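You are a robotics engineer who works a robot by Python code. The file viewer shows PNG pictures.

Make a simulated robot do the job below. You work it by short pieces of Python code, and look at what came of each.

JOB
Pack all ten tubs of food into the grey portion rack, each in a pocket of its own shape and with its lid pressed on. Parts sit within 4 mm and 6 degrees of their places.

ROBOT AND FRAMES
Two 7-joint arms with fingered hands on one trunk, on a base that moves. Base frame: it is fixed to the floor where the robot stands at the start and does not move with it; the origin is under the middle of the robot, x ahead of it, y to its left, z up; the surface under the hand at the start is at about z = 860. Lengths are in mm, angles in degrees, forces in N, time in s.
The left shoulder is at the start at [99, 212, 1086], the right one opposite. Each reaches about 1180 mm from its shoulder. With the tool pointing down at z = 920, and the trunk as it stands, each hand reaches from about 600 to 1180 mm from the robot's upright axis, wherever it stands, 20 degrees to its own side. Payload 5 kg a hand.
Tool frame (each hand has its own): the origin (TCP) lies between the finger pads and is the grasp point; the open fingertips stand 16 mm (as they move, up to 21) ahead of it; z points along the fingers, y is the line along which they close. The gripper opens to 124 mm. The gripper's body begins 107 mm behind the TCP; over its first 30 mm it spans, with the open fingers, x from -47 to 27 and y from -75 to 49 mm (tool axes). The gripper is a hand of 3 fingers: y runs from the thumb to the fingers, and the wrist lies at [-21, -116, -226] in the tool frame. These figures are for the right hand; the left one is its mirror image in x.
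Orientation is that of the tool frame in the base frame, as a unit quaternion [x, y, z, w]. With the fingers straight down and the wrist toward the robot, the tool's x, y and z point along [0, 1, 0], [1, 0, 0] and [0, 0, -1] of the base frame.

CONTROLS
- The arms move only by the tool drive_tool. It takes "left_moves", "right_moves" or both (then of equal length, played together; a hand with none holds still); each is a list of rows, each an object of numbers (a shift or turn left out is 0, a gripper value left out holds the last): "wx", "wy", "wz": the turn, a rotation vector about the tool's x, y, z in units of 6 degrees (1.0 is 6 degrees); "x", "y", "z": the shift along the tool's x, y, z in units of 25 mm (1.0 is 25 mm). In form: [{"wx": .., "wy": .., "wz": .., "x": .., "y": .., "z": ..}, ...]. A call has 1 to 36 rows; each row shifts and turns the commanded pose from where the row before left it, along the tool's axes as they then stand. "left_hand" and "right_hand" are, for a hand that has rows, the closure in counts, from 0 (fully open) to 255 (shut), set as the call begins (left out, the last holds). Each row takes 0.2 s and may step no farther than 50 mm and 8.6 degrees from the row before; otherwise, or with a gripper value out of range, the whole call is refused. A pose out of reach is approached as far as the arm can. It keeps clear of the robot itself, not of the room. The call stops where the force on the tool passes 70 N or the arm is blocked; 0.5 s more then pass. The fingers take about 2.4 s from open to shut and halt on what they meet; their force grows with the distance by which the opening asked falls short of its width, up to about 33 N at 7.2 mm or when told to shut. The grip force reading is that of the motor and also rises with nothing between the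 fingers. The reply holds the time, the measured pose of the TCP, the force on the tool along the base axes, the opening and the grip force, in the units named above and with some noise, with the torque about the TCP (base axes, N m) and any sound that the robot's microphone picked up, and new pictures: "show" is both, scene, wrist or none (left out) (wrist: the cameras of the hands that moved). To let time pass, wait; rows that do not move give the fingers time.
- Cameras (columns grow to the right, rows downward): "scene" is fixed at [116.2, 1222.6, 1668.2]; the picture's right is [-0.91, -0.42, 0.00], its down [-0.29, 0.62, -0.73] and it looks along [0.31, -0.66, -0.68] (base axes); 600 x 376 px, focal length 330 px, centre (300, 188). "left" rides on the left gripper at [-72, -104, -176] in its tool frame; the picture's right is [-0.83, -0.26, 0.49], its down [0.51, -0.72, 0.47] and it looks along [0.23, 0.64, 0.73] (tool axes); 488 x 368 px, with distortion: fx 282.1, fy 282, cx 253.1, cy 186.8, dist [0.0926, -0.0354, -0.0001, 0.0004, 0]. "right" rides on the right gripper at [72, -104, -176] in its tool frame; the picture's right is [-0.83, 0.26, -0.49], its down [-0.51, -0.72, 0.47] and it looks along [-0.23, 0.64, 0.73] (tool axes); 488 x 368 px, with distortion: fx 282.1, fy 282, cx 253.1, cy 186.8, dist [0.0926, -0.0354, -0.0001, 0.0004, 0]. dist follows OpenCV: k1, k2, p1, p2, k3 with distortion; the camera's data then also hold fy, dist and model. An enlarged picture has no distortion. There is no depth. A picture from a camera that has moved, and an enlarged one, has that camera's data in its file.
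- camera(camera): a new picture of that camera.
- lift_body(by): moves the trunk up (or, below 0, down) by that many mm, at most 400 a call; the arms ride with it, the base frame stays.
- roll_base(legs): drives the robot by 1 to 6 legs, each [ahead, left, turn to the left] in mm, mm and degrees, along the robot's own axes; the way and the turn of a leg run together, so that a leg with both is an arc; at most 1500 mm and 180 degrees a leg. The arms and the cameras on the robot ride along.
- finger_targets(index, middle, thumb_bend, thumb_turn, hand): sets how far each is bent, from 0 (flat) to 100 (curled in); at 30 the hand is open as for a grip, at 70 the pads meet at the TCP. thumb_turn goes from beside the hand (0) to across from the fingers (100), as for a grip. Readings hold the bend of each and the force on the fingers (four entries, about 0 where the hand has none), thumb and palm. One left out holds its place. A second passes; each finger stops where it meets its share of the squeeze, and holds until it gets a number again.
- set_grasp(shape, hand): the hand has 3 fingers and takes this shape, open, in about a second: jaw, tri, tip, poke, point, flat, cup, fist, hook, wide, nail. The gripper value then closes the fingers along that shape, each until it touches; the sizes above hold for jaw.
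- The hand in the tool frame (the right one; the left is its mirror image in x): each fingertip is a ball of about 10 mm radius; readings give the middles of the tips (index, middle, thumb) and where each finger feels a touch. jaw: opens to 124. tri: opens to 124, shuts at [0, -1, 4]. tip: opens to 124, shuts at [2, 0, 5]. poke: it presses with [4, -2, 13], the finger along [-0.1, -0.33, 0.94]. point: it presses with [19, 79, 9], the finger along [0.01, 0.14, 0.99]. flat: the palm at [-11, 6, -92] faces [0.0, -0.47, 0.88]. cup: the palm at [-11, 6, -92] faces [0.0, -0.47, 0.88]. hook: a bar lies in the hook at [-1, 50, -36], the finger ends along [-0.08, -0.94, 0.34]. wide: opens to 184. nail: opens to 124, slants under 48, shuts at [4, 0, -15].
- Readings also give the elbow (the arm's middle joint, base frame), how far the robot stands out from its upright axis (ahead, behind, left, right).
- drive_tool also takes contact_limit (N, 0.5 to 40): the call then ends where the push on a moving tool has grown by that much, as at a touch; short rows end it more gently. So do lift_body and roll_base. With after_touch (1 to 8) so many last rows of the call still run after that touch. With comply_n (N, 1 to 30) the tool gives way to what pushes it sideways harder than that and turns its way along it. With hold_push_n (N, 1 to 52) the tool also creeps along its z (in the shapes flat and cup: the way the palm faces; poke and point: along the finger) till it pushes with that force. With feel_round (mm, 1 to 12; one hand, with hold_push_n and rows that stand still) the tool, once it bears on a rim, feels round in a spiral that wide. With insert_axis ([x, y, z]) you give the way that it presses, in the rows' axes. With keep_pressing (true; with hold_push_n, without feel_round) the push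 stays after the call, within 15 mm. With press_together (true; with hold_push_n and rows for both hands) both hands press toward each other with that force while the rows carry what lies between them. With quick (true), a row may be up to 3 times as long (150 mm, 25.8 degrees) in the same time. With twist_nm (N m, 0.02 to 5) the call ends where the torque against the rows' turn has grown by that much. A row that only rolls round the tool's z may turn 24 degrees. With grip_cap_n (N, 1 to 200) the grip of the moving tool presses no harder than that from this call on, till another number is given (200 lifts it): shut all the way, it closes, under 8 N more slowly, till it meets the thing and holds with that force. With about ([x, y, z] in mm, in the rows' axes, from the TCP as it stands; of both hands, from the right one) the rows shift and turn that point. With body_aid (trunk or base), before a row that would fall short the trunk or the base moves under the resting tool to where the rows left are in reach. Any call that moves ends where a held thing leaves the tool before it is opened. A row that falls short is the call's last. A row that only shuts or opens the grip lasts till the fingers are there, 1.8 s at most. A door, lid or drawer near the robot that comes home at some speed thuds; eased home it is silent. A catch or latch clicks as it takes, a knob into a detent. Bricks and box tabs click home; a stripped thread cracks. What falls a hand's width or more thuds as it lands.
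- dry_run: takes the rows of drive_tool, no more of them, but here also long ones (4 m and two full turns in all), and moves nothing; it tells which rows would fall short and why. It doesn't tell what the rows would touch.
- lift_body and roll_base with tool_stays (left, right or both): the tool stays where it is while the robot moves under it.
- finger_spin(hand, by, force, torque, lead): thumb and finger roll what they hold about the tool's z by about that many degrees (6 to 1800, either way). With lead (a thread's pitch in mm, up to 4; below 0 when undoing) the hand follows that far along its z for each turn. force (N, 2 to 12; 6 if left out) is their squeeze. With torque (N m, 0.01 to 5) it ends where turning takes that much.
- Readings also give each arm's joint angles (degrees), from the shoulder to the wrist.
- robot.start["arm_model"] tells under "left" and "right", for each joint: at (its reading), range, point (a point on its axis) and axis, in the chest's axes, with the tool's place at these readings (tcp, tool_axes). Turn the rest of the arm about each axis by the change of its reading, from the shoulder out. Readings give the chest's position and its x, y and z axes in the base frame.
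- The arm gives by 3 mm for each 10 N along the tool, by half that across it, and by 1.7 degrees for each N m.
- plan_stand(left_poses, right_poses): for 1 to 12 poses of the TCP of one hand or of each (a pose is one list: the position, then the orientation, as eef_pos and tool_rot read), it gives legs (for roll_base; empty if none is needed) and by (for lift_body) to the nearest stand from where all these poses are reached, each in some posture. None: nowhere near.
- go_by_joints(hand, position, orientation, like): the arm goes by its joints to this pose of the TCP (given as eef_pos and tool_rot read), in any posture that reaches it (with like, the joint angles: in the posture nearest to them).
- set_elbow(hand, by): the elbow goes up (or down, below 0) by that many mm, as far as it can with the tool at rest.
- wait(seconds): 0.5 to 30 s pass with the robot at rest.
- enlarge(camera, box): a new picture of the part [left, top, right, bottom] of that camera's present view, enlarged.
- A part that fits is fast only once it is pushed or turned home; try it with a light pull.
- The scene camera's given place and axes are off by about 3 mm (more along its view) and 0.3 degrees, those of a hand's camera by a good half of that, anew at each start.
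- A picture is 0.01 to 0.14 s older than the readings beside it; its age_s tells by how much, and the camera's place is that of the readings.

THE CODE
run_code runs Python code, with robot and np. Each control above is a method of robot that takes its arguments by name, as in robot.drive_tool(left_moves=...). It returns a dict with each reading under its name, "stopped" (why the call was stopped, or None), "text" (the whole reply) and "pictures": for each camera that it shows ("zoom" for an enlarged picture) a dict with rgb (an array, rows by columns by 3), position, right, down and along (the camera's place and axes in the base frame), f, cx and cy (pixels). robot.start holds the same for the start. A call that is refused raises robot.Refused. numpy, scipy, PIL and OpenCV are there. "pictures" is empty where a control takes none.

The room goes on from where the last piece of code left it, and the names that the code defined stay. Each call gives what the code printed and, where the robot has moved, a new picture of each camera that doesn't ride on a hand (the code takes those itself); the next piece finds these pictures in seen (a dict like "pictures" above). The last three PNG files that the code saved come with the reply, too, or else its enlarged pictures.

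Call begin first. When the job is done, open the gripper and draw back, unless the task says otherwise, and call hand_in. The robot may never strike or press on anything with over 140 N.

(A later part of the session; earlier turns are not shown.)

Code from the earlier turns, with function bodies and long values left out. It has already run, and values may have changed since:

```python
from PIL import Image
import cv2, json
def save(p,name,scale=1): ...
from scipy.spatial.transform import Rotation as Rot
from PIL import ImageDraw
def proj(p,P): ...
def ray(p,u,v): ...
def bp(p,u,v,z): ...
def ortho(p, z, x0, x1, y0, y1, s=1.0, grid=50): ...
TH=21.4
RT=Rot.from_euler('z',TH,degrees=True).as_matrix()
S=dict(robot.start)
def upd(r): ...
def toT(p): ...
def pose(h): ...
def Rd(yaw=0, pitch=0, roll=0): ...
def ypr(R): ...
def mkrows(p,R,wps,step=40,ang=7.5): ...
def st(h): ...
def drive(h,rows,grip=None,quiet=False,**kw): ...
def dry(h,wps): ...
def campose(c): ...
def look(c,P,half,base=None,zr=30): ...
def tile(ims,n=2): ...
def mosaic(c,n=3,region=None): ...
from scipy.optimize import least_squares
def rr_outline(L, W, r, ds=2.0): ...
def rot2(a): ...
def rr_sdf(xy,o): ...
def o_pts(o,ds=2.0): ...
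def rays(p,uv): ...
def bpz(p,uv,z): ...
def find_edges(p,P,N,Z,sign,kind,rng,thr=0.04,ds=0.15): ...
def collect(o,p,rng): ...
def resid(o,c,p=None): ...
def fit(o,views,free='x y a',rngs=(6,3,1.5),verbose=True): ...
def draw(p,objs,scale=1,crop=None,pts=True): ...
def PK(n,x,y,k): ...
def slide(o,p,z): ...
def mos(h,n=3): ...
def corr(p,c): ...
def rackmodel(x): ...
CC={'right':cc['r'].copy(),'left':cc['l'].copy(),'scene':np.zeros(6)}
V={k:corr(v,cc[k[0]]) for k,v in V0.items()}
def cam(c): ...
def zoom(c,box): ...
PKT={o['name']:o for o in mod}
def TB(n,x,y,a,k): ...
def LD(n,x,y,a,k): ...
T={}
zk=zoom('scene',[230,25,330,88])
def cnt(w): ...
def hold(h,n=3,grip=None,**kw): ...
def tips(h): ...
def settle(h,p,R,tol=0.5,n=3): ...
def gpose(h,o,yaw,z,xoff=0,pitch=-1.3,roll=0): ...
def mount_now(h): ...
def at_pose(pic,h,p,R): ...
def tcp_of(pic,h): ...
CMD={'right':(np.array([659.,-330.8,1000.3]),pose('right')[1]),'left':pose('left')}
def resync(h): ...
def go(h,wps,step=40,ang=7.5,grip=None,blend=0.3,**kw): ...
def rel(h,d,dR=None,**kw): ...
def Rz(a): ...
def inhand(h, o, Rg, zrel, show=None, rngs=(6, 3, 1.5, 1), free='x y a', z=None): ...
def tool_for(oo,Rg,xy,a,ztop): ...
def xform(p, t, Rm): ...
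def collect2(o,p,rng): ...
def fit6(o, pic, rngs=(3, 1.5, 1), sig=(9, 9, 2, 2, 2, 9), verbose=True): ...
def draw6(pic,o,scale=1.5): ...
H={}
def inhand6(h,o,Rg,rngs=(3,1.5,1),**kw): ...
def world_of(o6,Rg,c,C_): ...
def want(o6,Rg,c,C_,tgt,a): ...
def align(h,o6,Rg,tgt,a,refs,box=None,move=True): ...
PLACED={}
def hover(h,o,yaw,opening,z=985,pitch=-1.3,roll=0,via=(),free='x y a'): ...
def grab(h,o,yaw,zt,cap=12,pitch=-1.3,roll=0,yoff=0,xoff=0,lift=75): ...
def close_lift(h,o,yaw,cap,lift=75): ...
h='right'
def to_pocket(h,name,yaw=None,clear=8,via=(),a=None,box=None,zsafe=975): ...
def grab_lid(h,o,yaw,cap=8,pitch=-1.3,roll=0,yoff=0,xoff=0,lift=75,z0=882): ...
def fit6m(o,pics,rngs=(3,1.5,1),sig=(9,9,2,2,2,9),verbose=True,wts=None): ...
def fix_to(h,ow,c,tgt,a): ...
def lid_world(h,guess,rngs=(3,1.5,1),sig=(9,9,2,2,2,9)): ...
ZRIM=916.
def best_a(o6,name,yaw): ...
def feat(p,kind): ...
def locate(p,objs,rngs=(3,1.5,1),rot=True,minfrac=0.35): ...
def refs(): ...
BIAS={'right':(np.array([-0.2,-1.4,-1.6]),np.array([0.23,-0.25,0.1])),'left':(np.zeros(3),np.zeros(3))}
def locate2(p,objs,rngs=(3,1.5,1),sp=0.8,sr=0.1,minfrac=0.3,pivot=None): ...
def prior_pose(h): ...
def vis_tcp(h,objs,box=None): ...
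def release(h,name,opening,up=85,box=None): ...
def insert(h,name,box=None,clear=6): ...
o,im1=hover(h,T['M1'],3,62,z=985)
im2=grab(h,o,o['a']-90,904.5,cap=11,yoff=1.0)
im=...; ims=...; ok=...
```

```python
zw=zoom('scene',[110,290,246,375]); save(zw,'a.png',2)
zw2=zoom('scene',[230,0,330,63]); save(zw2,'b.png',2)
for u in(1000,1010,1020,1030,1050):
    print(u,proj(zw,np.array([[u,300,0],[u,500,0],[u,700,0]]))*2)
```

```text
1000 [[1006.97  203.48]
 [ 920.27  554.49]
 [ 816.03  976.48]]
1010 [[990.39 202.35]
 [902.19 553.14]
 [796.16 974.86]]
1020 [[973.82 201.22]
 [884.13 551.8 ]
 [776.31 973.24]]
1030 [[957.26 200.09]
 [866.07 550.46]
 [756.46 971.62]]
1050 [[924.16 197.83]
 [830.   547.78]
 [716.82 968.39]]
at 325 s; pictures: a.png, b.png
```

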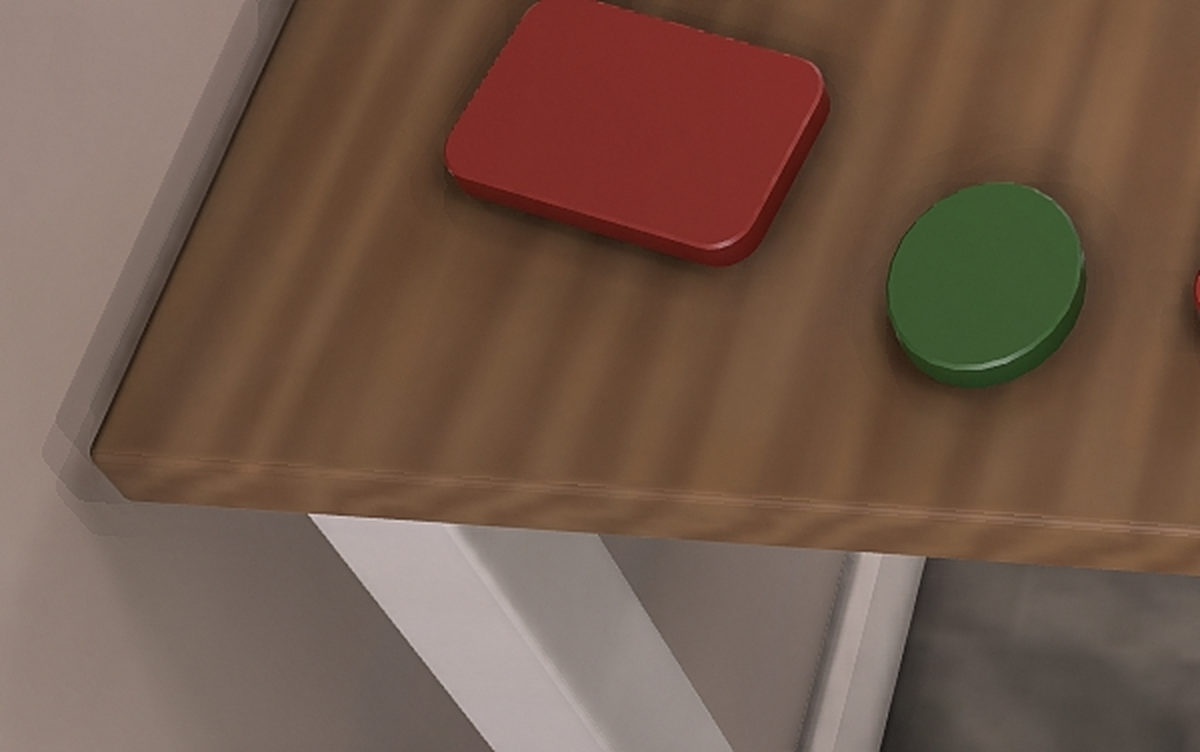

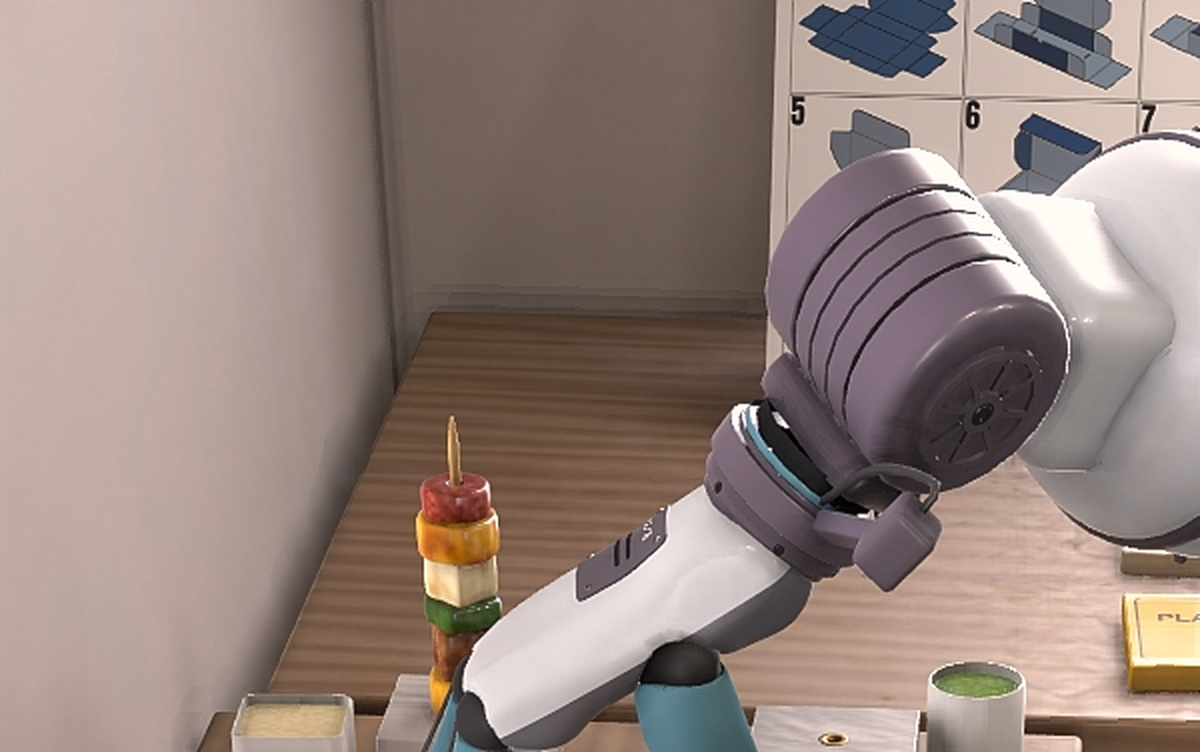

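```python
AM=robot.start['arm_model']
def fk(h):
    m=AM[h]; q=np.array(S[h+'_joint angles']); Rm=np.eye(3); t=np.zeros(3); P=[];A=[]
    for i in range(7):
        p_=Rm@np.array(m['point'][i])+t; a=Rm@np.array(m['axis'][i]); P.append(p_);A.append(a)
        Ri=Rot.from_rotvec(a/np.linalg.norm(a)*np.radians(q[i]-m['at'][i])).as_matrix()
        Rm=Ri@Rm; t=Ri@(t-p_)+p_
    tcp=Rm@np.array(m['tcp'])+t
    Cx=np.array(S['chest axes']).T; c=np.array(S['chest position'])
    W=lambda v:RT.T@(Cx@v+c)
    return np.array([W(p) for p in P]),np.array([RT.T@Cx@a for a in A]),W(tcp)
def cyl(c,a,r,hl,n=16):
    a=a/np.linalg.norm(a); b=np.cross(a,[0.3,0.5,0.8]); b/=np.linalg.norm(b); d=np.cross(a,b); th=np.linspace(0,2*np.pi,n,endpoint=False)
    return np.concatenate([c+s*a+r*(np.cos(th)[:,None]*b+np.sin(th)[:,None]*d) for s in np.linspace(-hl,hl,max(2,int(hl/8)))])
def hand_pts(h,p=None,R=None,w=None):
    if p is None: p,R=CMD[h]
    w=S[h+'_grip_width'] if w is None else w; t=w/2+10.3; X=np.array([1.,0,0]); out={}
    k=np.clip((w-55)/69,0,1)
    f=[]
    for x in(9,-16):
        f+=[cyl(np.array([x,t,5.]),X,10,9),cyl(np.array([x,t+12-5*k,-18.]),X,10,11.5),cyl(np.array([x*1.1,65+16*k,-45.]),X,10.5,11.5),cyl(np.array([x*1.15,55+6*k,-75.]),X,11,11),cyl(np.array([x*1.2,42,-102.]),X,12,12)]
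    out['fing']=np.concatenate(f)
    out['thumb']=np.concatenate([cyl(np.array([0,-t,3.]),X,10,9),cyl(np.array([0,-t-8+14*k,-22.]),X,11,12),cyl(np.array([2,-55,-60.]),X,15,14),cyl(np.array([4,-48,-90.]),X,20,19)])
    out['palm']=np.array([[x,y,z] for x in(-42,-8,28) for y,z in[(40,-107),(20,-125),(0,-137),(-30,-160),(-20,-100),(-70,-110),(-75,-140),(-45,-125)]],float)
    a7=np.array([0,0.602,0.799]); out['flange']=cyl(np.array([-21,-116,-226.])+a7*72,a7,46,20)
    out['cam']=cyl(np.array([76,-113,-187.]),np.array([-0.23,0.64,0.73]),24,16)
    sx=np.array([1 if h=='right' else -1,1,1])
    return {k:p+(v*sx)@R.T for k,v in out.items()}
def arm_pts(h,shift=(0,0,0)):
    P,A,tcp=fk(h); off=pose(h)[0]-tcp+shift; P=P+off
    return {'wrist':cyl(P[5],A[5],59,63),'fore':cyl((P[4]+P[5])/2,P[5]-P[4],55,np.linalg.norm(P[5]-P[4])/2)}
OBST={'kebab':(858,-811,21,1030),'kebabtip':(858,-811,3,1060),'sk1':(940,-67,3,1050),'sk2':(940,-22,3,1050),'sk3':(940,23,3,1050)}
def clear(h,shift=(0,0,0),w=None):
    shift=np.array(shift,float); G=hand_pts(h,CMD[h][0]+shift,CMD[h][1],w); G.update(arm_pts(h,shift))
    print('  wall:',{k:int(1010-v[:,0].max()) for k,v in G.items()})
    for n,(x,y,r_,zt) in OBST.items():
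        d={k:np.hypot(np.maximum(np.hypot(v[:,0]-x,v[:,1]-y)-r_,0),np.maximum(v[:,2]-zt,0)).min() for k,v in G.items()}
        if min(d.values())<70: print('  ',n,{k:int(v) for k,v in d.items() if v<90})
    return G
def drawG(p,G,scale=2):
    im=Image.fromarray(p['rgb']).resize((int(p['rgb'].shape[1]*scale),int(p['rgb'].shape[0]*scale)),Image.LANCZOS); d=ImageDraw.Draw(im)
    for k,v in G.items():
        uv=proj(p,v)*scale; uv=uv[np.isfinite(uv).all(1)].astype(np.float32)
        hull=cv2.convexHull(uv)[:,0]; d.line([tuple(a) for a in hull]+[tuple(hull[0])],fill=(255,255,0))
    return im
G=clear(h); drawG(zoom('scene',[250,0,370,75]),G).save('a.png')
# where the tall things are
def tri(obs):
    A=np.zeros((3,3));b=np.zeros(3)
    for p,u,v in obs:
        d=ray(p,u,v); M=np.eye(3)-np.outer(d,d); A+=M; b+=M@p['position']
    return np.linalg.solve(A,b)
print('kebab tip',tri([(V['r10'],701,313),(corr(zk,CC['scene']),226,59)]),'food top',tri([(V['r10'],684,346),(corr(zk,CC['scene']),228,93)]))
print('skewer base',tri([(V['r1'],414,183),(V['r2'],609,249)]),'tip',tri([(V['r2'],684,90),(V['r7'],(660-540)/0.6,(688-662)/0.6)]))
def base(legs):
    r=upd(robot.roll_base(legs=legs)); b=S['robot x, y, heading']; print('base',r['stopped'],(RT.T@[b[0],b[1],0])[:2],b[2]-TH,S['stands out'])
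    resync('left');resync('right'); return r
go(h,[((680,-340,1090),Rd(0,0))])
base([[60,-380,0]]); st('right'); st('left')
go(h,[((680,-420,1060),Rd(20,5))]); hold(h); st(h)
c,C_,z2=vis_tcp(h,refs()); draw(z2,refs(),2).save('b.png')
```

```text
wall: {'fing': 192, 'thumb': 298, 'palm': 229, 'flange': 294, 'cam': 356, 'wrist': 302, 'fore': 345}
kebab tip [ 860.58 -809.77 1034.39] food top [ 861.02 -811.95 1003.16]
skewer base [933.27 -75.25 899.49] tip [ 948.24  -75.7  1020.41]
base None [  61.82 -374.48] 0.20000000000000284 [760.0, 272.0, 770.0, 742.0]
right p [ 740.69 -714.42 1089.9 ] ypr [ 0.36 -0.06 -0.09] F [-0.17 -0.15  0.  ] w 59.8 gf 0.1 J [ 98  70 -49 121  67 -85  45] elb [  332.77 -1022.73  1152.3 ]
left p [ 581.98  146.23 1197.9 ] ypr [ 0.03  4.99 -0.21] F [ 0.97 -0.27 -0.3 ] w 123.4 gf 0.0 J [ 11  85  55 119  89 -94  24] elb [ 151.27  315.56 1184.8 ]
right p [ 682.62 -419.17 1060.5 ] ypr [19.77  4.98 -0.12] F [0.44 0.58 0.2 ] w 59.8 gf 0.0 J [104  40 -58 126  63 -98  56] elb [ 519.58 -868.35 1113.8 ]
  vis: ['A2', 'A3', 'B2', 'B3', 'rack'] med 0.08 corr [ 0.29  0.25 -0.55  0.01  0.07 -0.02]
at 335 s; pictures: scene, a.png, b.png
```

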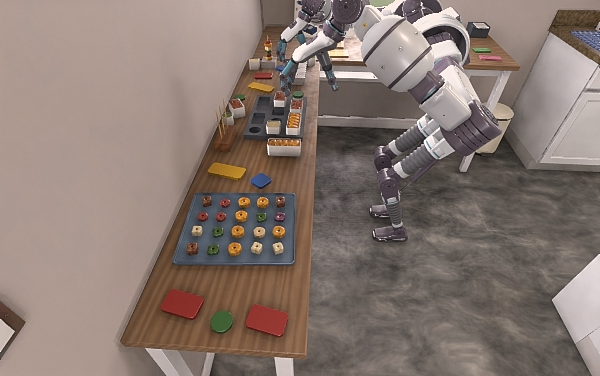

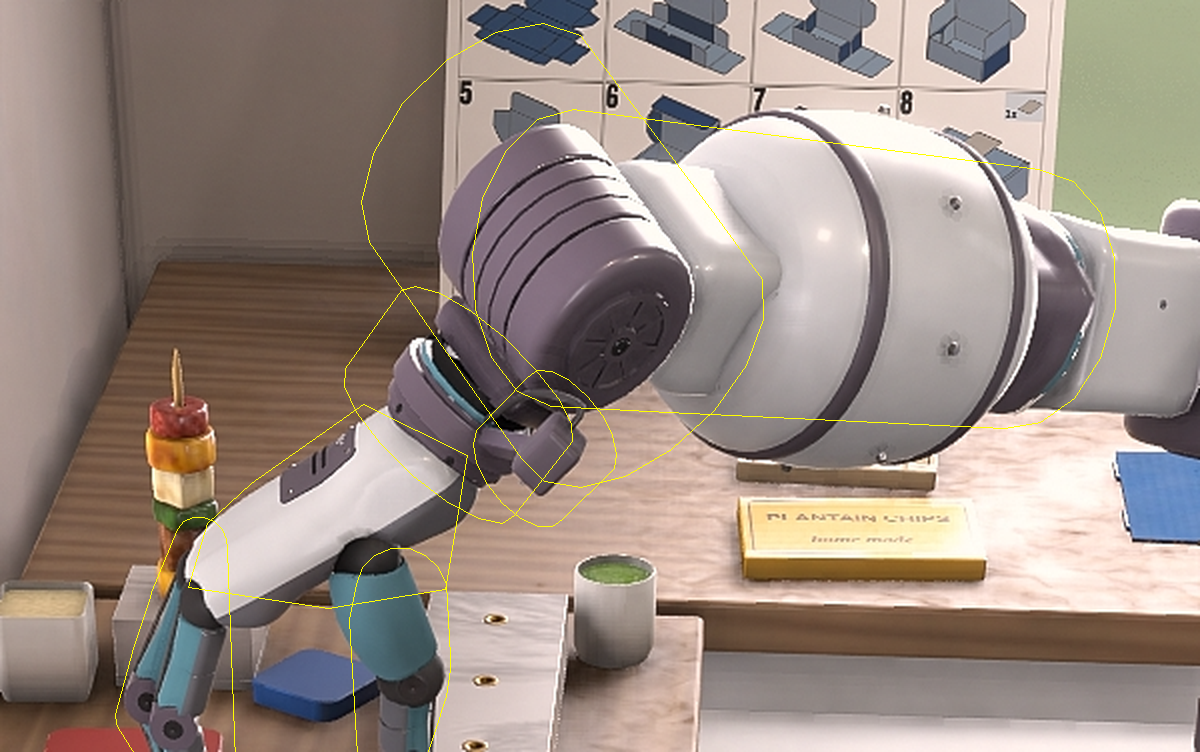

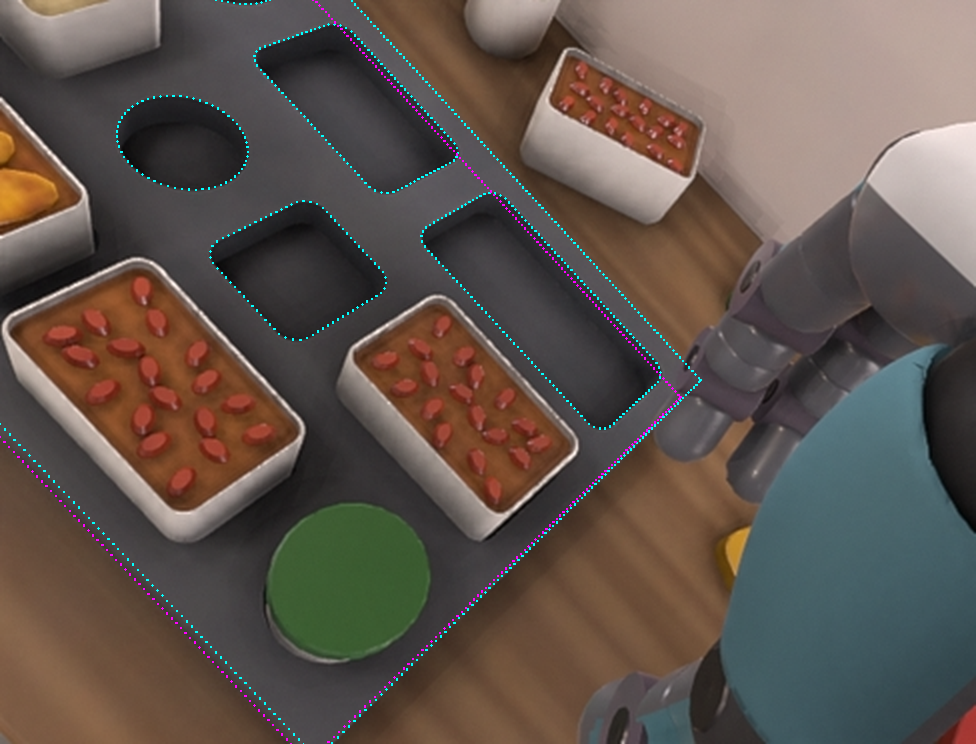

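```python
def arm_pts(h,shift=(0,0,0)):
    P,A,tcp=fk(h); off=pose(h)[0]-tcp+shift; P=P+off; d=(P[4]-P[5])/np.linalg.norm(P[4]-P[5])
    return {'wrist':cyl(P[5],A[5],42,48),'fore':np.r_[cyl(P[5]+d*150,d,68,50),cyl(P[5]+d*65,d,50,25),cyl(P[5]+d*280,d,50,70)]}
OBST={'kebab':(860.5,-811,21,1006),'kebabtip':(860.5,-810,3,1036),'sk1':(941,-75,9,1022),'sk2':(941,-30,9,1022),'sk3':(941,15,9,1022)}
print(dry(h,[((620,-700,1060),Rd(-20,-1.3)),((614,-841,985),Rd(-45,-1.3)),((614,-841,905),Rd(-45,-1.3))]))
o,im1=hover(h,T['R3'],-45,66,via=[((620,-700,1060),Rd(-20,-1.3))])
G=clear(h,(0,0,-80))
im2=grab(h,o,-45,904.5,cap=9)
tile([im1,im2]).save('a.png')
```

```text
every row is in reach
right fingertips at the last pose, as now bent (base frame): [[919.0, -567.0, 899.0], [909.0, -590.0, 899.0], [841.0, -543.0, 898.0]]
right p [ 617.04 -840.28  983.3 ] ypr [-44.91  -1.18  -0.09] F [-0.17  0.39 -0.8 ] w 65.6 gf 0.0 J [ 83  89 -52 136  52 -92  90] elb [  184.64 -1065.53  1201.1 ]
R3 x=613.8 y=-840.9 z=909.5 a=0.0 W=46.8 r=8.0 | inl ['63/72'] med 0.09
  wall: {'fing': 324, 'thumb': 398, 'palm': 347, 'flange': 412, 'cam': 394, 'wrist': 431, 'fore': 485}
right p [ 616.17 -840.04  902.9 ] ypr [-44.82  -1.46   0.14] F [-0.42 -0.8  -0.1 ] w 65.6 gf 0.0 J [ 76  88 -57 135  43 -85  96] elb [  189.29 -1066.82  1185.8 ]
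right p [ 616.36 -840.11  902.8 ] ypr [-44.91  -1.56   0.08] F [-0.37  0.15 -0.2 ] w 39.2 gf 8.7 J [ 76  88 -57 135  43 -85  96] elb [  189.29 -1066.82  1185.8 ]
[5.0, 2.8, 0.1, 0.1, 7.9, 0.0] [[6.7, 20.6, 5.0], [-13.9, 20.0, 5.2], [-1.8, -24.8, 2.2]]
R3 x=-0.2 y=-2.7 z=5.0 a=45.0 W=46.8 r=8.0 | inl ['43/72'] med 0.08
weight [0.13, 0.09, -0.96] [5.1, 2.9, 0.1, 0.0, 7.8, 0.1]
  fit6 R3 t [ 0.48 -3.18  4.09] a 44.99 tilt_y -0.70 tilt_x -0.85 inl 53/100 med 0.08
at 347 s; pictures: scene, a.png
```

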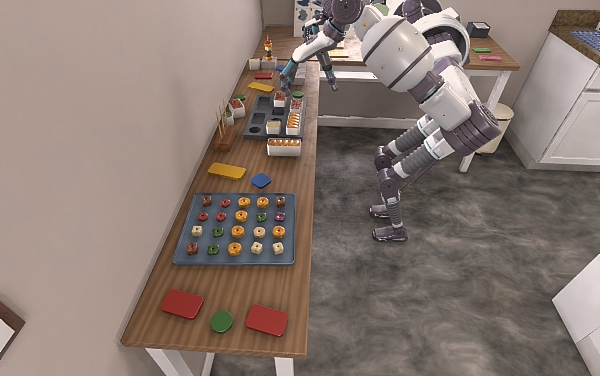

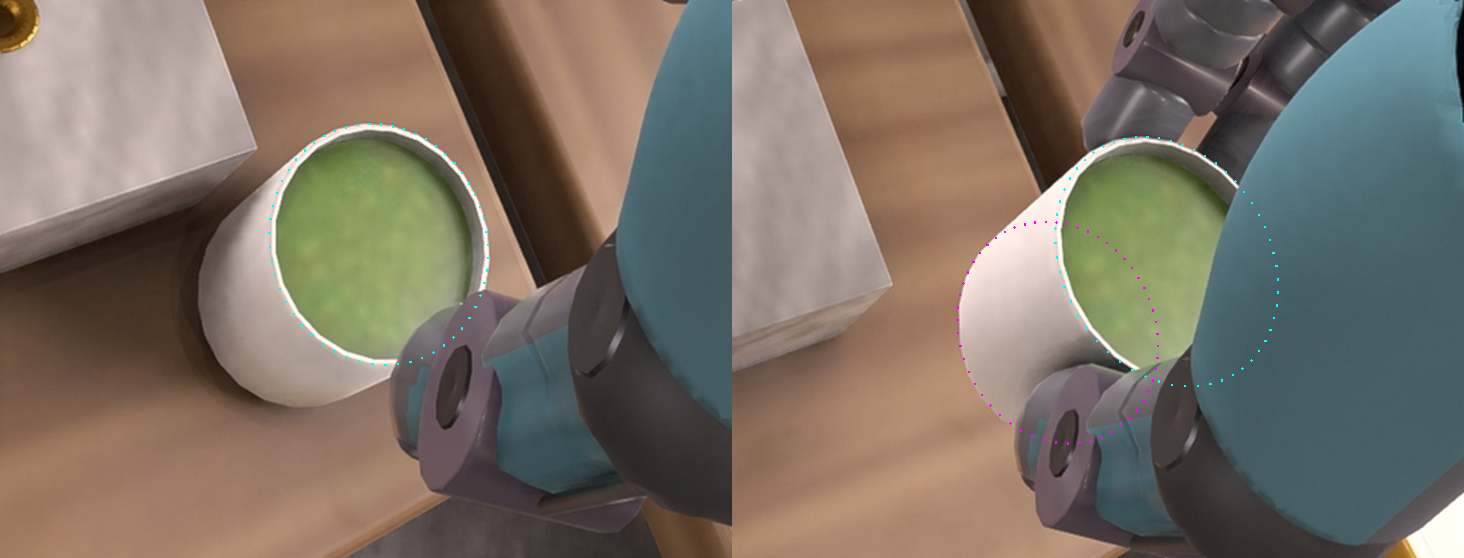

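```python
via=[((640,-700,1000),Rd(-20,-1.5)),((700,-400,1000),Rd(10,-1.5))]
t=dry(h,via+[((741,-165,985),Rd(10,-1.5)),((741,-165,910),Rd(10,-1.5))]); print(t)
if t.startswith('every'):
    im=to_pocket(h,'B2',10,via=via,zsafe=985)
    ok,ims=insert(h,'B2')
    if ok: ims.append(release(h,'B2',53))
    tile([im]+ims).save('b.png')
```

```text
every row is in reach
right fingertips at the last pose, as now bent (base frame): [[771.0, 139.0, 909.0], [784.0, 118.0, 908.0], [725.0, 100.0, 909.0]]
right p [ 742.59 -164.17  984.7 ] ypr [10.19 -1.89  0.14] F [ 1.16 -0.88 -1.  ] w 37.5 gf 8.8 J [103  10 -72 106  38 -99  72] elb [ 603.67 -630.21 1076.9 ]
  fit6 R3 t [-0.03 -3.53  4.5 ] a 44.99 tilt_y -0.71 tilt_x 1.84 inl 60/101 med 0.08
  fit6 R3 t [-0.   -3.6   4.42] a 45.00 tilt_y -0.78 tilt_x 1.92 inl 58/101 med 0.10
  vis: ['A1', 'B2', 'rack'] med 0.13 corr [ 0.28  0.6   0.81  0.03 -0.03 -0.03]
  obj at [ 741.65 -166.62  943.02] err [0.33 0.52 1.72] rot fix [-0.16 -0.09 -0.  ] move [-0.33 -0.54 -1.73] vis-cmd [ 0.08 -0.8  -0.79]
STOPPED: stopped in row 22 (right hand): the force on the tool changed by as much as was asked; the commanded pose now lies on the row's line, as far along as the tool got
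down 26.7 (floor at ~26)
right p [ 741.5  -162.03  910.9 ] ypr [10.3  -0.3  -2.19] F [-0.35 -0.08  1.2 ] w 39.5 gf 8.7 J [101  10 -78 103  36 -96  74] elb [ 595.49 -628.62 1050.  ]
[0.17, -0.41, 0.57]
52.8 [0.0, 0.1, 0.1, 0.1, 0.0, 0.0] [-0.11, 0.16, 0.49]
  vis: ['A1', 'A2', 'rack'] med 0.09 corr [ 0.27  1.43  0.08  0.06 -0.01 -0.01]
R3 x=740.9 y=-166.7 z=916.0 a=90.0 W=46.8 r=8.0 | inl ['66/72'] med 0.11
  off pocket -0.4 0.4
R3 x=740.3 y=-166.4 z=917.3 a=90.0 W=46.8 r=8.0 | inl ['66/72'] med 0.11
at 368 s; pictures: scene, b.png
```

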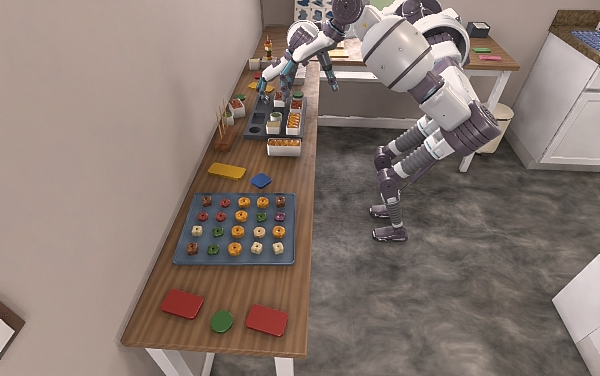

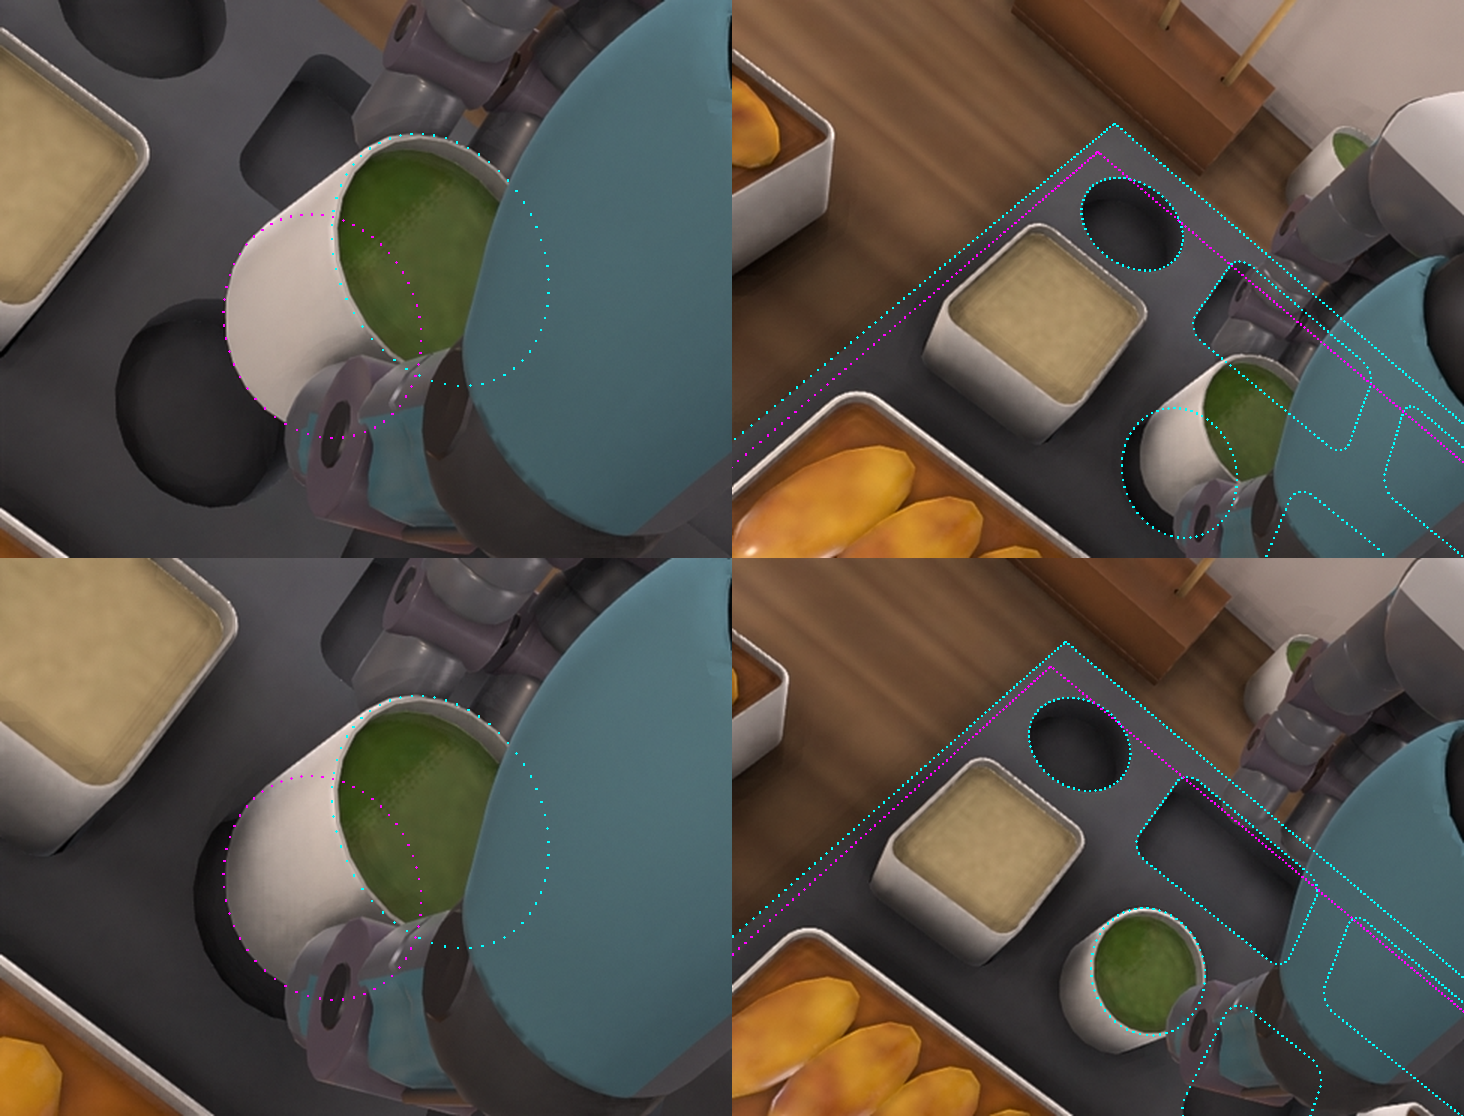

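```python
def hclear(h,p,R,w):
    G=hand_pts(h,np.asarray(p,float),R,w); wc=p+R@np.array([-21 if h=='right' else 21,-116,-226.])
    out={'wall':int(1010-max(v[:,0].max() for v in G.values())),'wristc':int(1010-wc[0])}
    for n,(x,y,r_,zt) in OBST.items():
        d={k:np.hypot(np.maximum(np.hypot(v[:,0]-x,v[:,1]-y)-r_,0),np.maximum(v[:,2]-zt,0)).min() for k,v in G.items()}
        k=min(d,key=d.get)
        if d[k]<70: out[n]=(k,int(d[k]))
    return out
o=T['S2']
for yaw,roll in[(91,0),(91,-4),(88,-3),(85,0),(85,-3),(80,0)]:
    p,R=gpose(h,o,yaw,904.5,roll=roll); print(yaw,roll,hclear(h,p,R,66))
go('left',[((480,260,1200),Rd(0,5))])
go(h,[((700,-480,1080),Rd(40,-1.3))])
base([[70,-40,0]])
p,R=gpose(h,o,88,904.5,roll=-3)
print(dry(h,[((820,-700,1090),R),(p+[0,0,185],R),(p,R)]))
```

```text
91 0 {'wall': 3, 'wristc': 48, 'kebab': ('palm', 32), 'kebabtip': ('palm', 48)}
91 -4 {'wall': 14, 'wristc': 64, 'kebab': ('palm', 25), 'kebabtip': ('palm', 40)}
88 -3 {'wall': 15, 'wristc': 66, 'kebab': ('palm', 26), 'kebabtip': ('palm', 39)}
85 0 {'wall': 11, 'wristc': 61, 'kebab': ('thumb', 30), 'kebabtip': ('palm', 43)}
85 -3 {'wall': 18, 'wristc': 72, 'kebab': ('thumb', 25), 'kebabtip': ('palm', 36)}
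80 0 {'wall': 16, 'wristc': 71, 'kebab': ('thumb', 26), 'kebabtip': ('palm', 39)}
base None [ 136.02 -415.91] 0.10000000000000142 [717.0, 272.0, 765.0, 660.0]
every row is in reach
right fingertips at the last pose, as now bent (base frame): [[1135.0, -344.0, 898.0], [1159.0, -336.0, 900.0], [1168.0, -411.0, 898.0]]
at 373 s; pictures: scene
```

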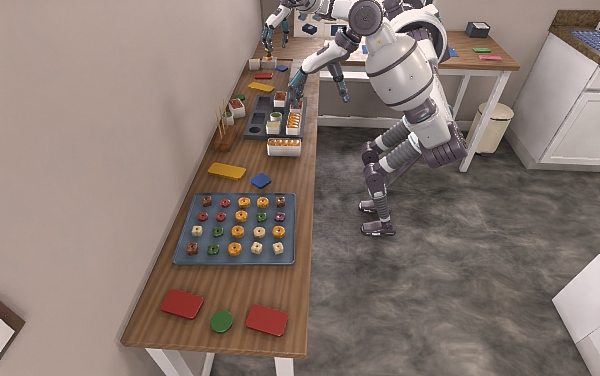

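```python
p,R=gpose(h,o,87,904.5,roll=-4)
go(h,[((820,-700,1090),R),(p+[-35,0,185],R)],grip=cnt(66),step=25,ang=6); st(h)
G=clear(h,(35,0,0)); G=clear(h,(35,0,-185)); G=clear(h)
zz=zoom('scene',[225,0,345,75]); im=drawG(zz,G); d=ImageDraw.Draw(im)
uv=proj(zz,np.array([[1010,-850,860],[1010,-850,1400]]))*2; d.line([tuple(uv[0]),tuple(uv[1])],fill=(255,0,0)); im.save('a.png')
save(cam(h),'b.png',2)
```

```text
right p [ 902.78 -771.92 1088.9 ] ypr [87.09 -1.58 -3.86] F [0.52 0.23 0.1 ] w 64.3 gf 0.0 J [103  54 -49  81 108 -93 -60] elb [ 511.45 -997.91 1136.5 ]
  wall: {'fing': 41, 'thumb': 62, 'palm': 35, 'flange': 18, 'cam': 138, 'wrist': 12, 'fore': 81}
  wall: {'fing': 41, 'thumb': 62, 'palm': 35, 'flange': 18, 'cam': 138, 'wrist': 12, 'fore': 81}
   kebab {'fing': 63, 'thumb': 24, 'palm': 24, 'flange': 50, 'cam': 75, 'fore': 57}
   kebabtip {'fing': 80, 'thumb': 42, 'palm': 36, 'flange': 46, 'cam': 67, 'fore': 57}
  wall: {'fing': 76, 'thumb': 97, 'palm': 70, 'flange': 53, 'cam': 173, 'wrist': 47, 'fore': 116}
   kebab {'thumb': 69}
   kebabtip {'fing': 86, 'thumb': 48}
at 376 s; pictures: scene, a.png, b.png
```

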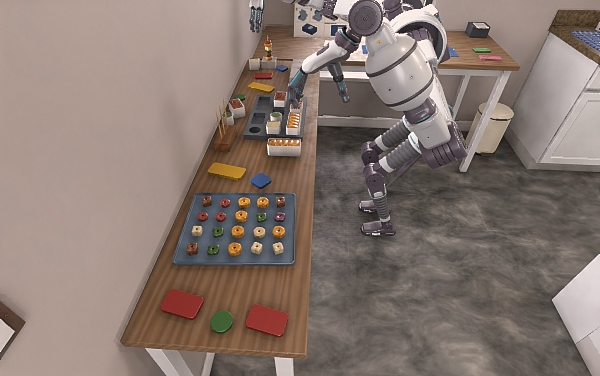

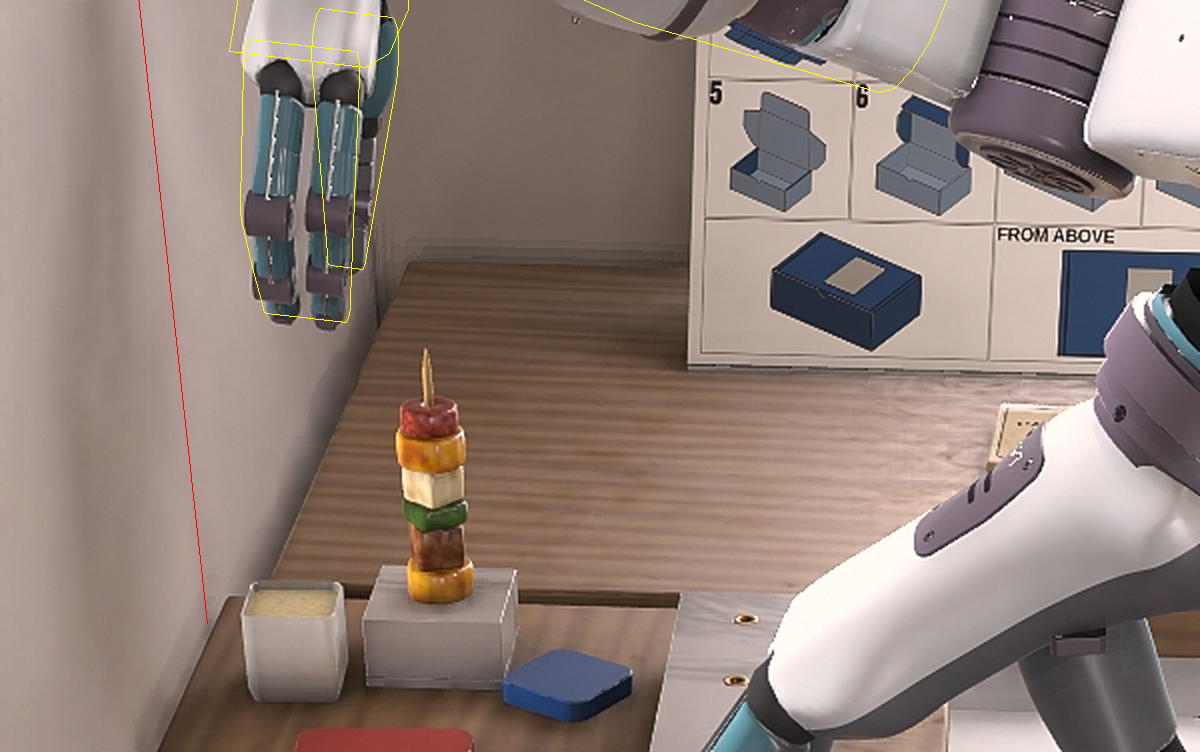

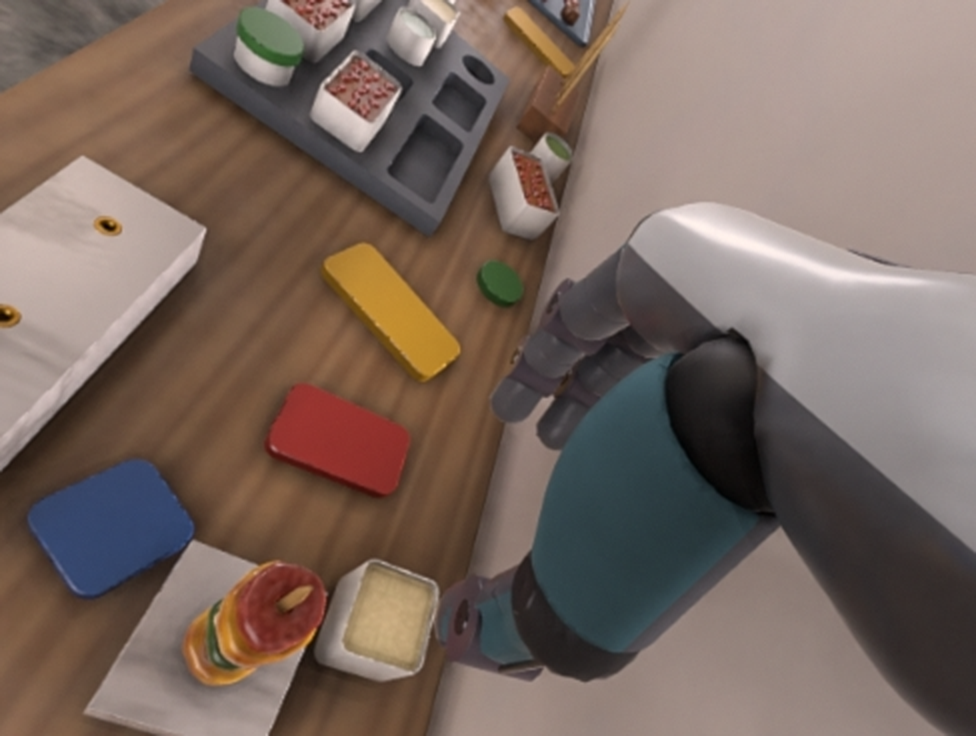

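```python
zz=look(h,(o['x'],o['y'],909),40,zr=10); pm,Rm_=tcp_of(zz,h); zz=at_pose(zz,h,0.65*CMD[h][0]+0.35*pm,Rm_)
oS=fit(o,[zz],'x y a',(4,2,1)); oS.pop('_C')
p,R=gpose(h,oS,87.5,905,roll=-6)
go(h,[(p+[-25,0,185],R)]); r=go(h,[(p+[0,0,185],R)],step=4,contact_limit=3); G=clear(h,(0,0,-185))
r=go(h,[(p+[0,0,40],R)],step=5,contact_limit=3); st(h); G=clear(h); G2=clear(h,(0,0,-40))
zz2=zoom('scene',[225,0,345,75]); im=drawG(zz2,G); d=ImageDraw.Draw(im)
uv=proj(zz2,np.array([[1010,-870,860],[1010,-870,1400]]))*2; d.line([tuple(uv[0]),tuple(uv[1])],fill=(255,0,0)); im.save('a.png')
tile([draw(zz,[oS],1.5),draw(cam(h),[oS],1.5)]).save('b.png')
```

```text
S2 x=940.9 y=-771.6 z=909.5 a=3.0 W=53.1 r=7.9 | inl ['96/96'] med 0.07
  wall: {'fing': 42, 'thumb': 62, 'palm': 39, 'flange': 23, 'cam': 143, 'wrist': 20, 'fore': 89}
   kebab {'fing': 61, 'thumb': 21, 'palm': 22, 'flange': 48, 'cam': 74, 'fore': 54}
   kebabtip {'fing': 78, 'thumb': 39, 'palm': 33, 'flange': 42, 'cam': 67, 'fore': 53}
right p [ 939.08 -771.11  943.4 ] ypr [87.57 -1.21 -6.01] F [ 0.3   0.21 -0.7 ] w 64.3 gf 0.1 J [ 93  52 -51  77 104 -84 -70] elb [ 508.93 -988.44 1081.7 ]
  wall: {'fing': 42, 'thumb': 62, 'palm': 38, 'flange': 23, 'cam': 143, 'wrist': 22, 'fore': 97}
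   kebab {'fing': 71, 'thumb': 26, 'palm': 41, 'flange': 81}
   kebabtip {'fing': 79, 'thumb': 41, 'palm': 40, 'flange': 67, 'fore': 88}
  wall: {'fing': 42, 'thumb': 62, 'palm': 38, 'flange': 23, 'cam': 143, 'wrist': 22, 'fore': 97}
   kebab {'fing': 62, 'thumb': 21, 'palm': 22, 'flange': 47, 'cam': 74, 'fore': 67}
   kebabtip {'fing': 79, 'thumb': 39, 'palm': 33, 'flange': 41, 'cam': 66, 'fore': 68}
at 385 s; pictures: scene, a.png, b.png
```

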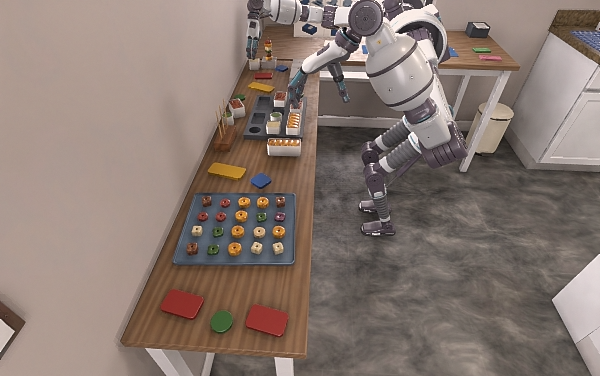

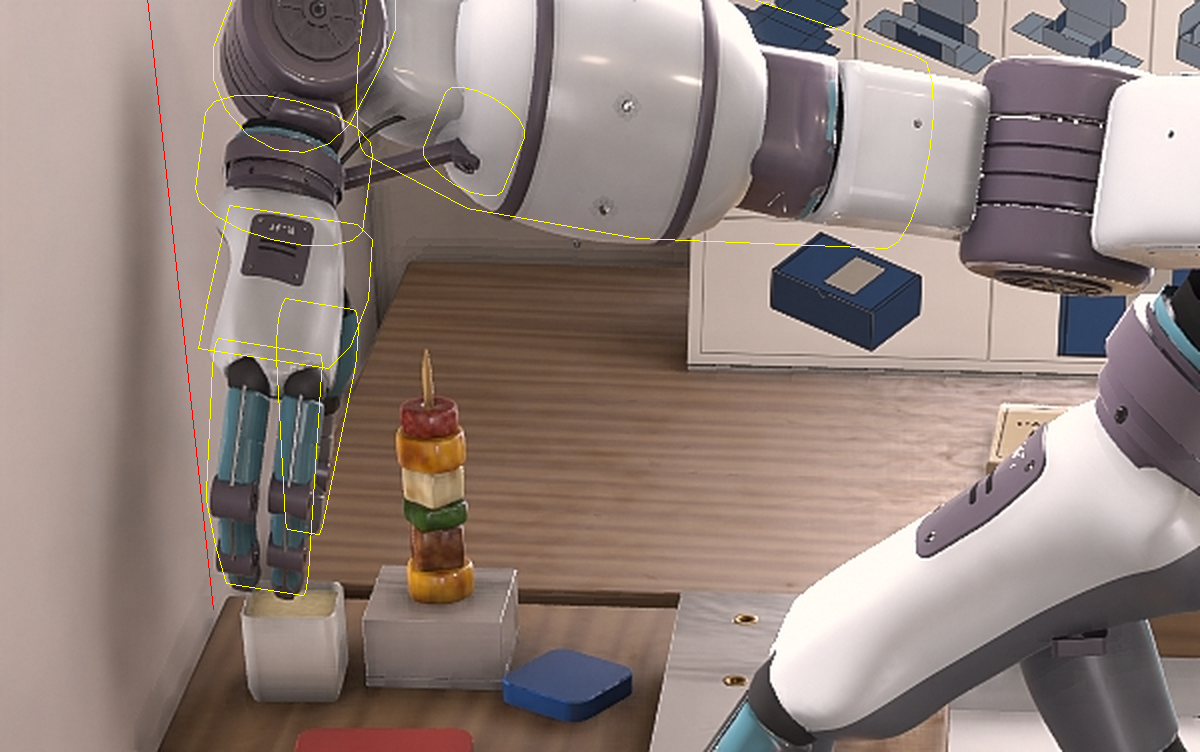

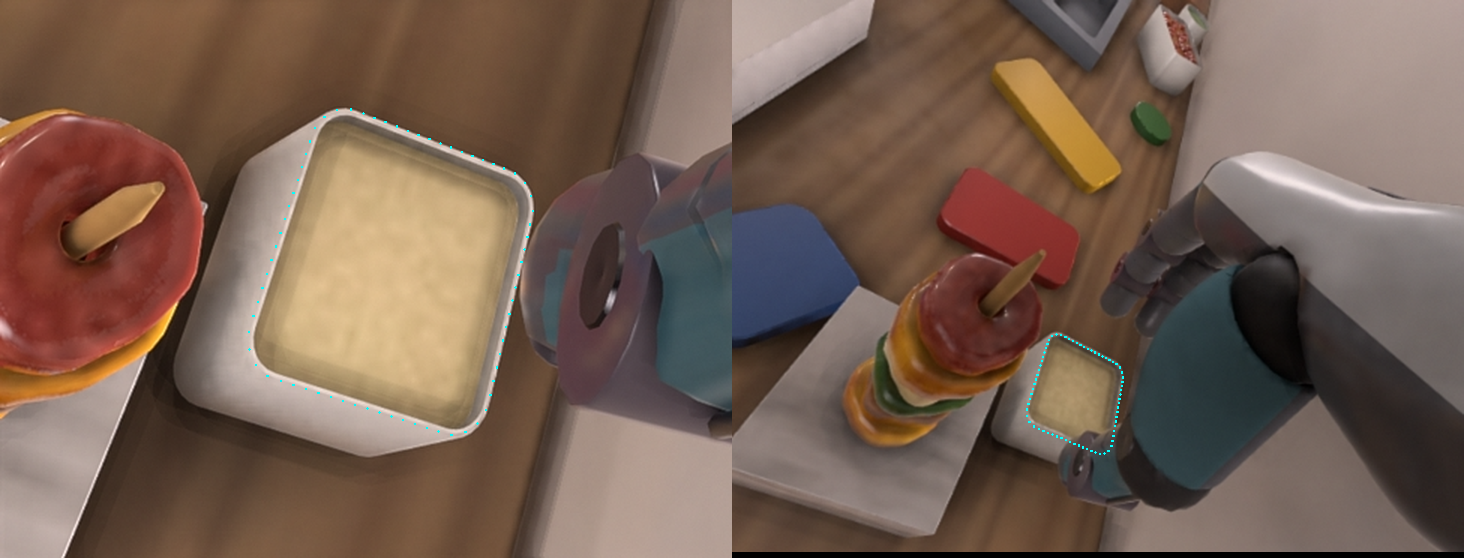

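```python
r=upd(robot.set_elbow(hand=h,by=70)); print(r['stopped']); st(h); G=clear(h,(0,0,-40))
p,R=gpose(h,oS,88.5,904.5,roll=-6)
r=go(h,[(p+[0,0,25],R)],step=5,contact_limit=3); r=go(h,[(p,R)],step=3,contact_limit=3,blend=0); st(h)
if not r['stopped']:
    im=close_lift(h,oS,88.5,10,lift=20); st(h); G=clear(h,(0,0,0))
    im.save('a.png')
```

```text
None
right p [ 938.93 -770.95  943.7 ] ypr [87.57 -1.21 -6.01] F [ 0.77  0.88 -0.2 ] w 64.3 gf 0.1 J [108  57 -77  77 118 -74 -74] elb [  504.54 -1005.95  1157.  ]
  wall: {'fing': 42, 'thumb': 62, 'palm': 38, 'flange': 23, 'cam': 143, 'wrist': 25, 'fore': 100}
   kebab {'fing': 62, 'thumb': 21, 'palm': 22, 'flange': 47, 'cam': 74, 'fore': 89}
   kebabtip {'fing': 79, 'thumb': 39, 'palm': 33, 'flange': 41, 'cam': 66, 'fore': 82}
right p [ 939.36 -773.69  905.4 ] ypr [88.63 -1.24 -6.16] F [-0.02  0.22  0.2 ] w 64.3 gf 0.0 J [107  56 -78  76 118 -72 -78] elb [  504.03 -1007.25  1140.6 ]
right p [ 939.32 -773.79  905.2 ] ypr [88.62 -1.13 -6.14] F [0.05 0.41 1.6 ] w 49.5 gf 10.2 J [107  56 -78  76 118 -72 -78] elb [  504.03 -1007.25  1140.6 ]
[4.9, 3.4, 0.2, 0.1, 8.6, 0.0] [[8.4, 26.2, 5.4], [-16.0, 27.2, 5.3], [0.3, -28.0, 4.8]]
S2 x=-0.6 y=-0.7 z=5.2 a=-86.9 W=53.1 r=7.9 | inl ['55/96'] med 0.12
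weight [-0.32, 0.34, -0.87] [4.8, 3.7, 0.1, 0.0, 8.5, 0.0]
  fit6 S2 t [ 0.8  -1.54  3.16] a -86.63 tilt_y -0.52 tilt_x -0.48 inl 88/141 med 0.06
right p [ 939.44 -771.58  923.9 ] ypr [88.63 -1.24 -6.16] F [ 0.55  0.86 -1.6 ] w 49.4 gf 10.1 J [108  56 -77  76 118 -73 -76] elb [  504.42 -1005.15  1149.8 ]
  wall: {'fing': 43, 'thumb': 61, 'palm': 39, 'flange': 22, 'cam': 141, 'wrist': 23, 'fore': 97}
   kebab {'fing': 63, 'thumb': 25, 'palm': 26, 'flange': 65, 'cam': 88}
   kebabtip {'fing': 78, 'thumb': 40, 'palm': 35, 'flange': 54, 'cam': 81}
at 394 s; pictures: scene, a.png
```

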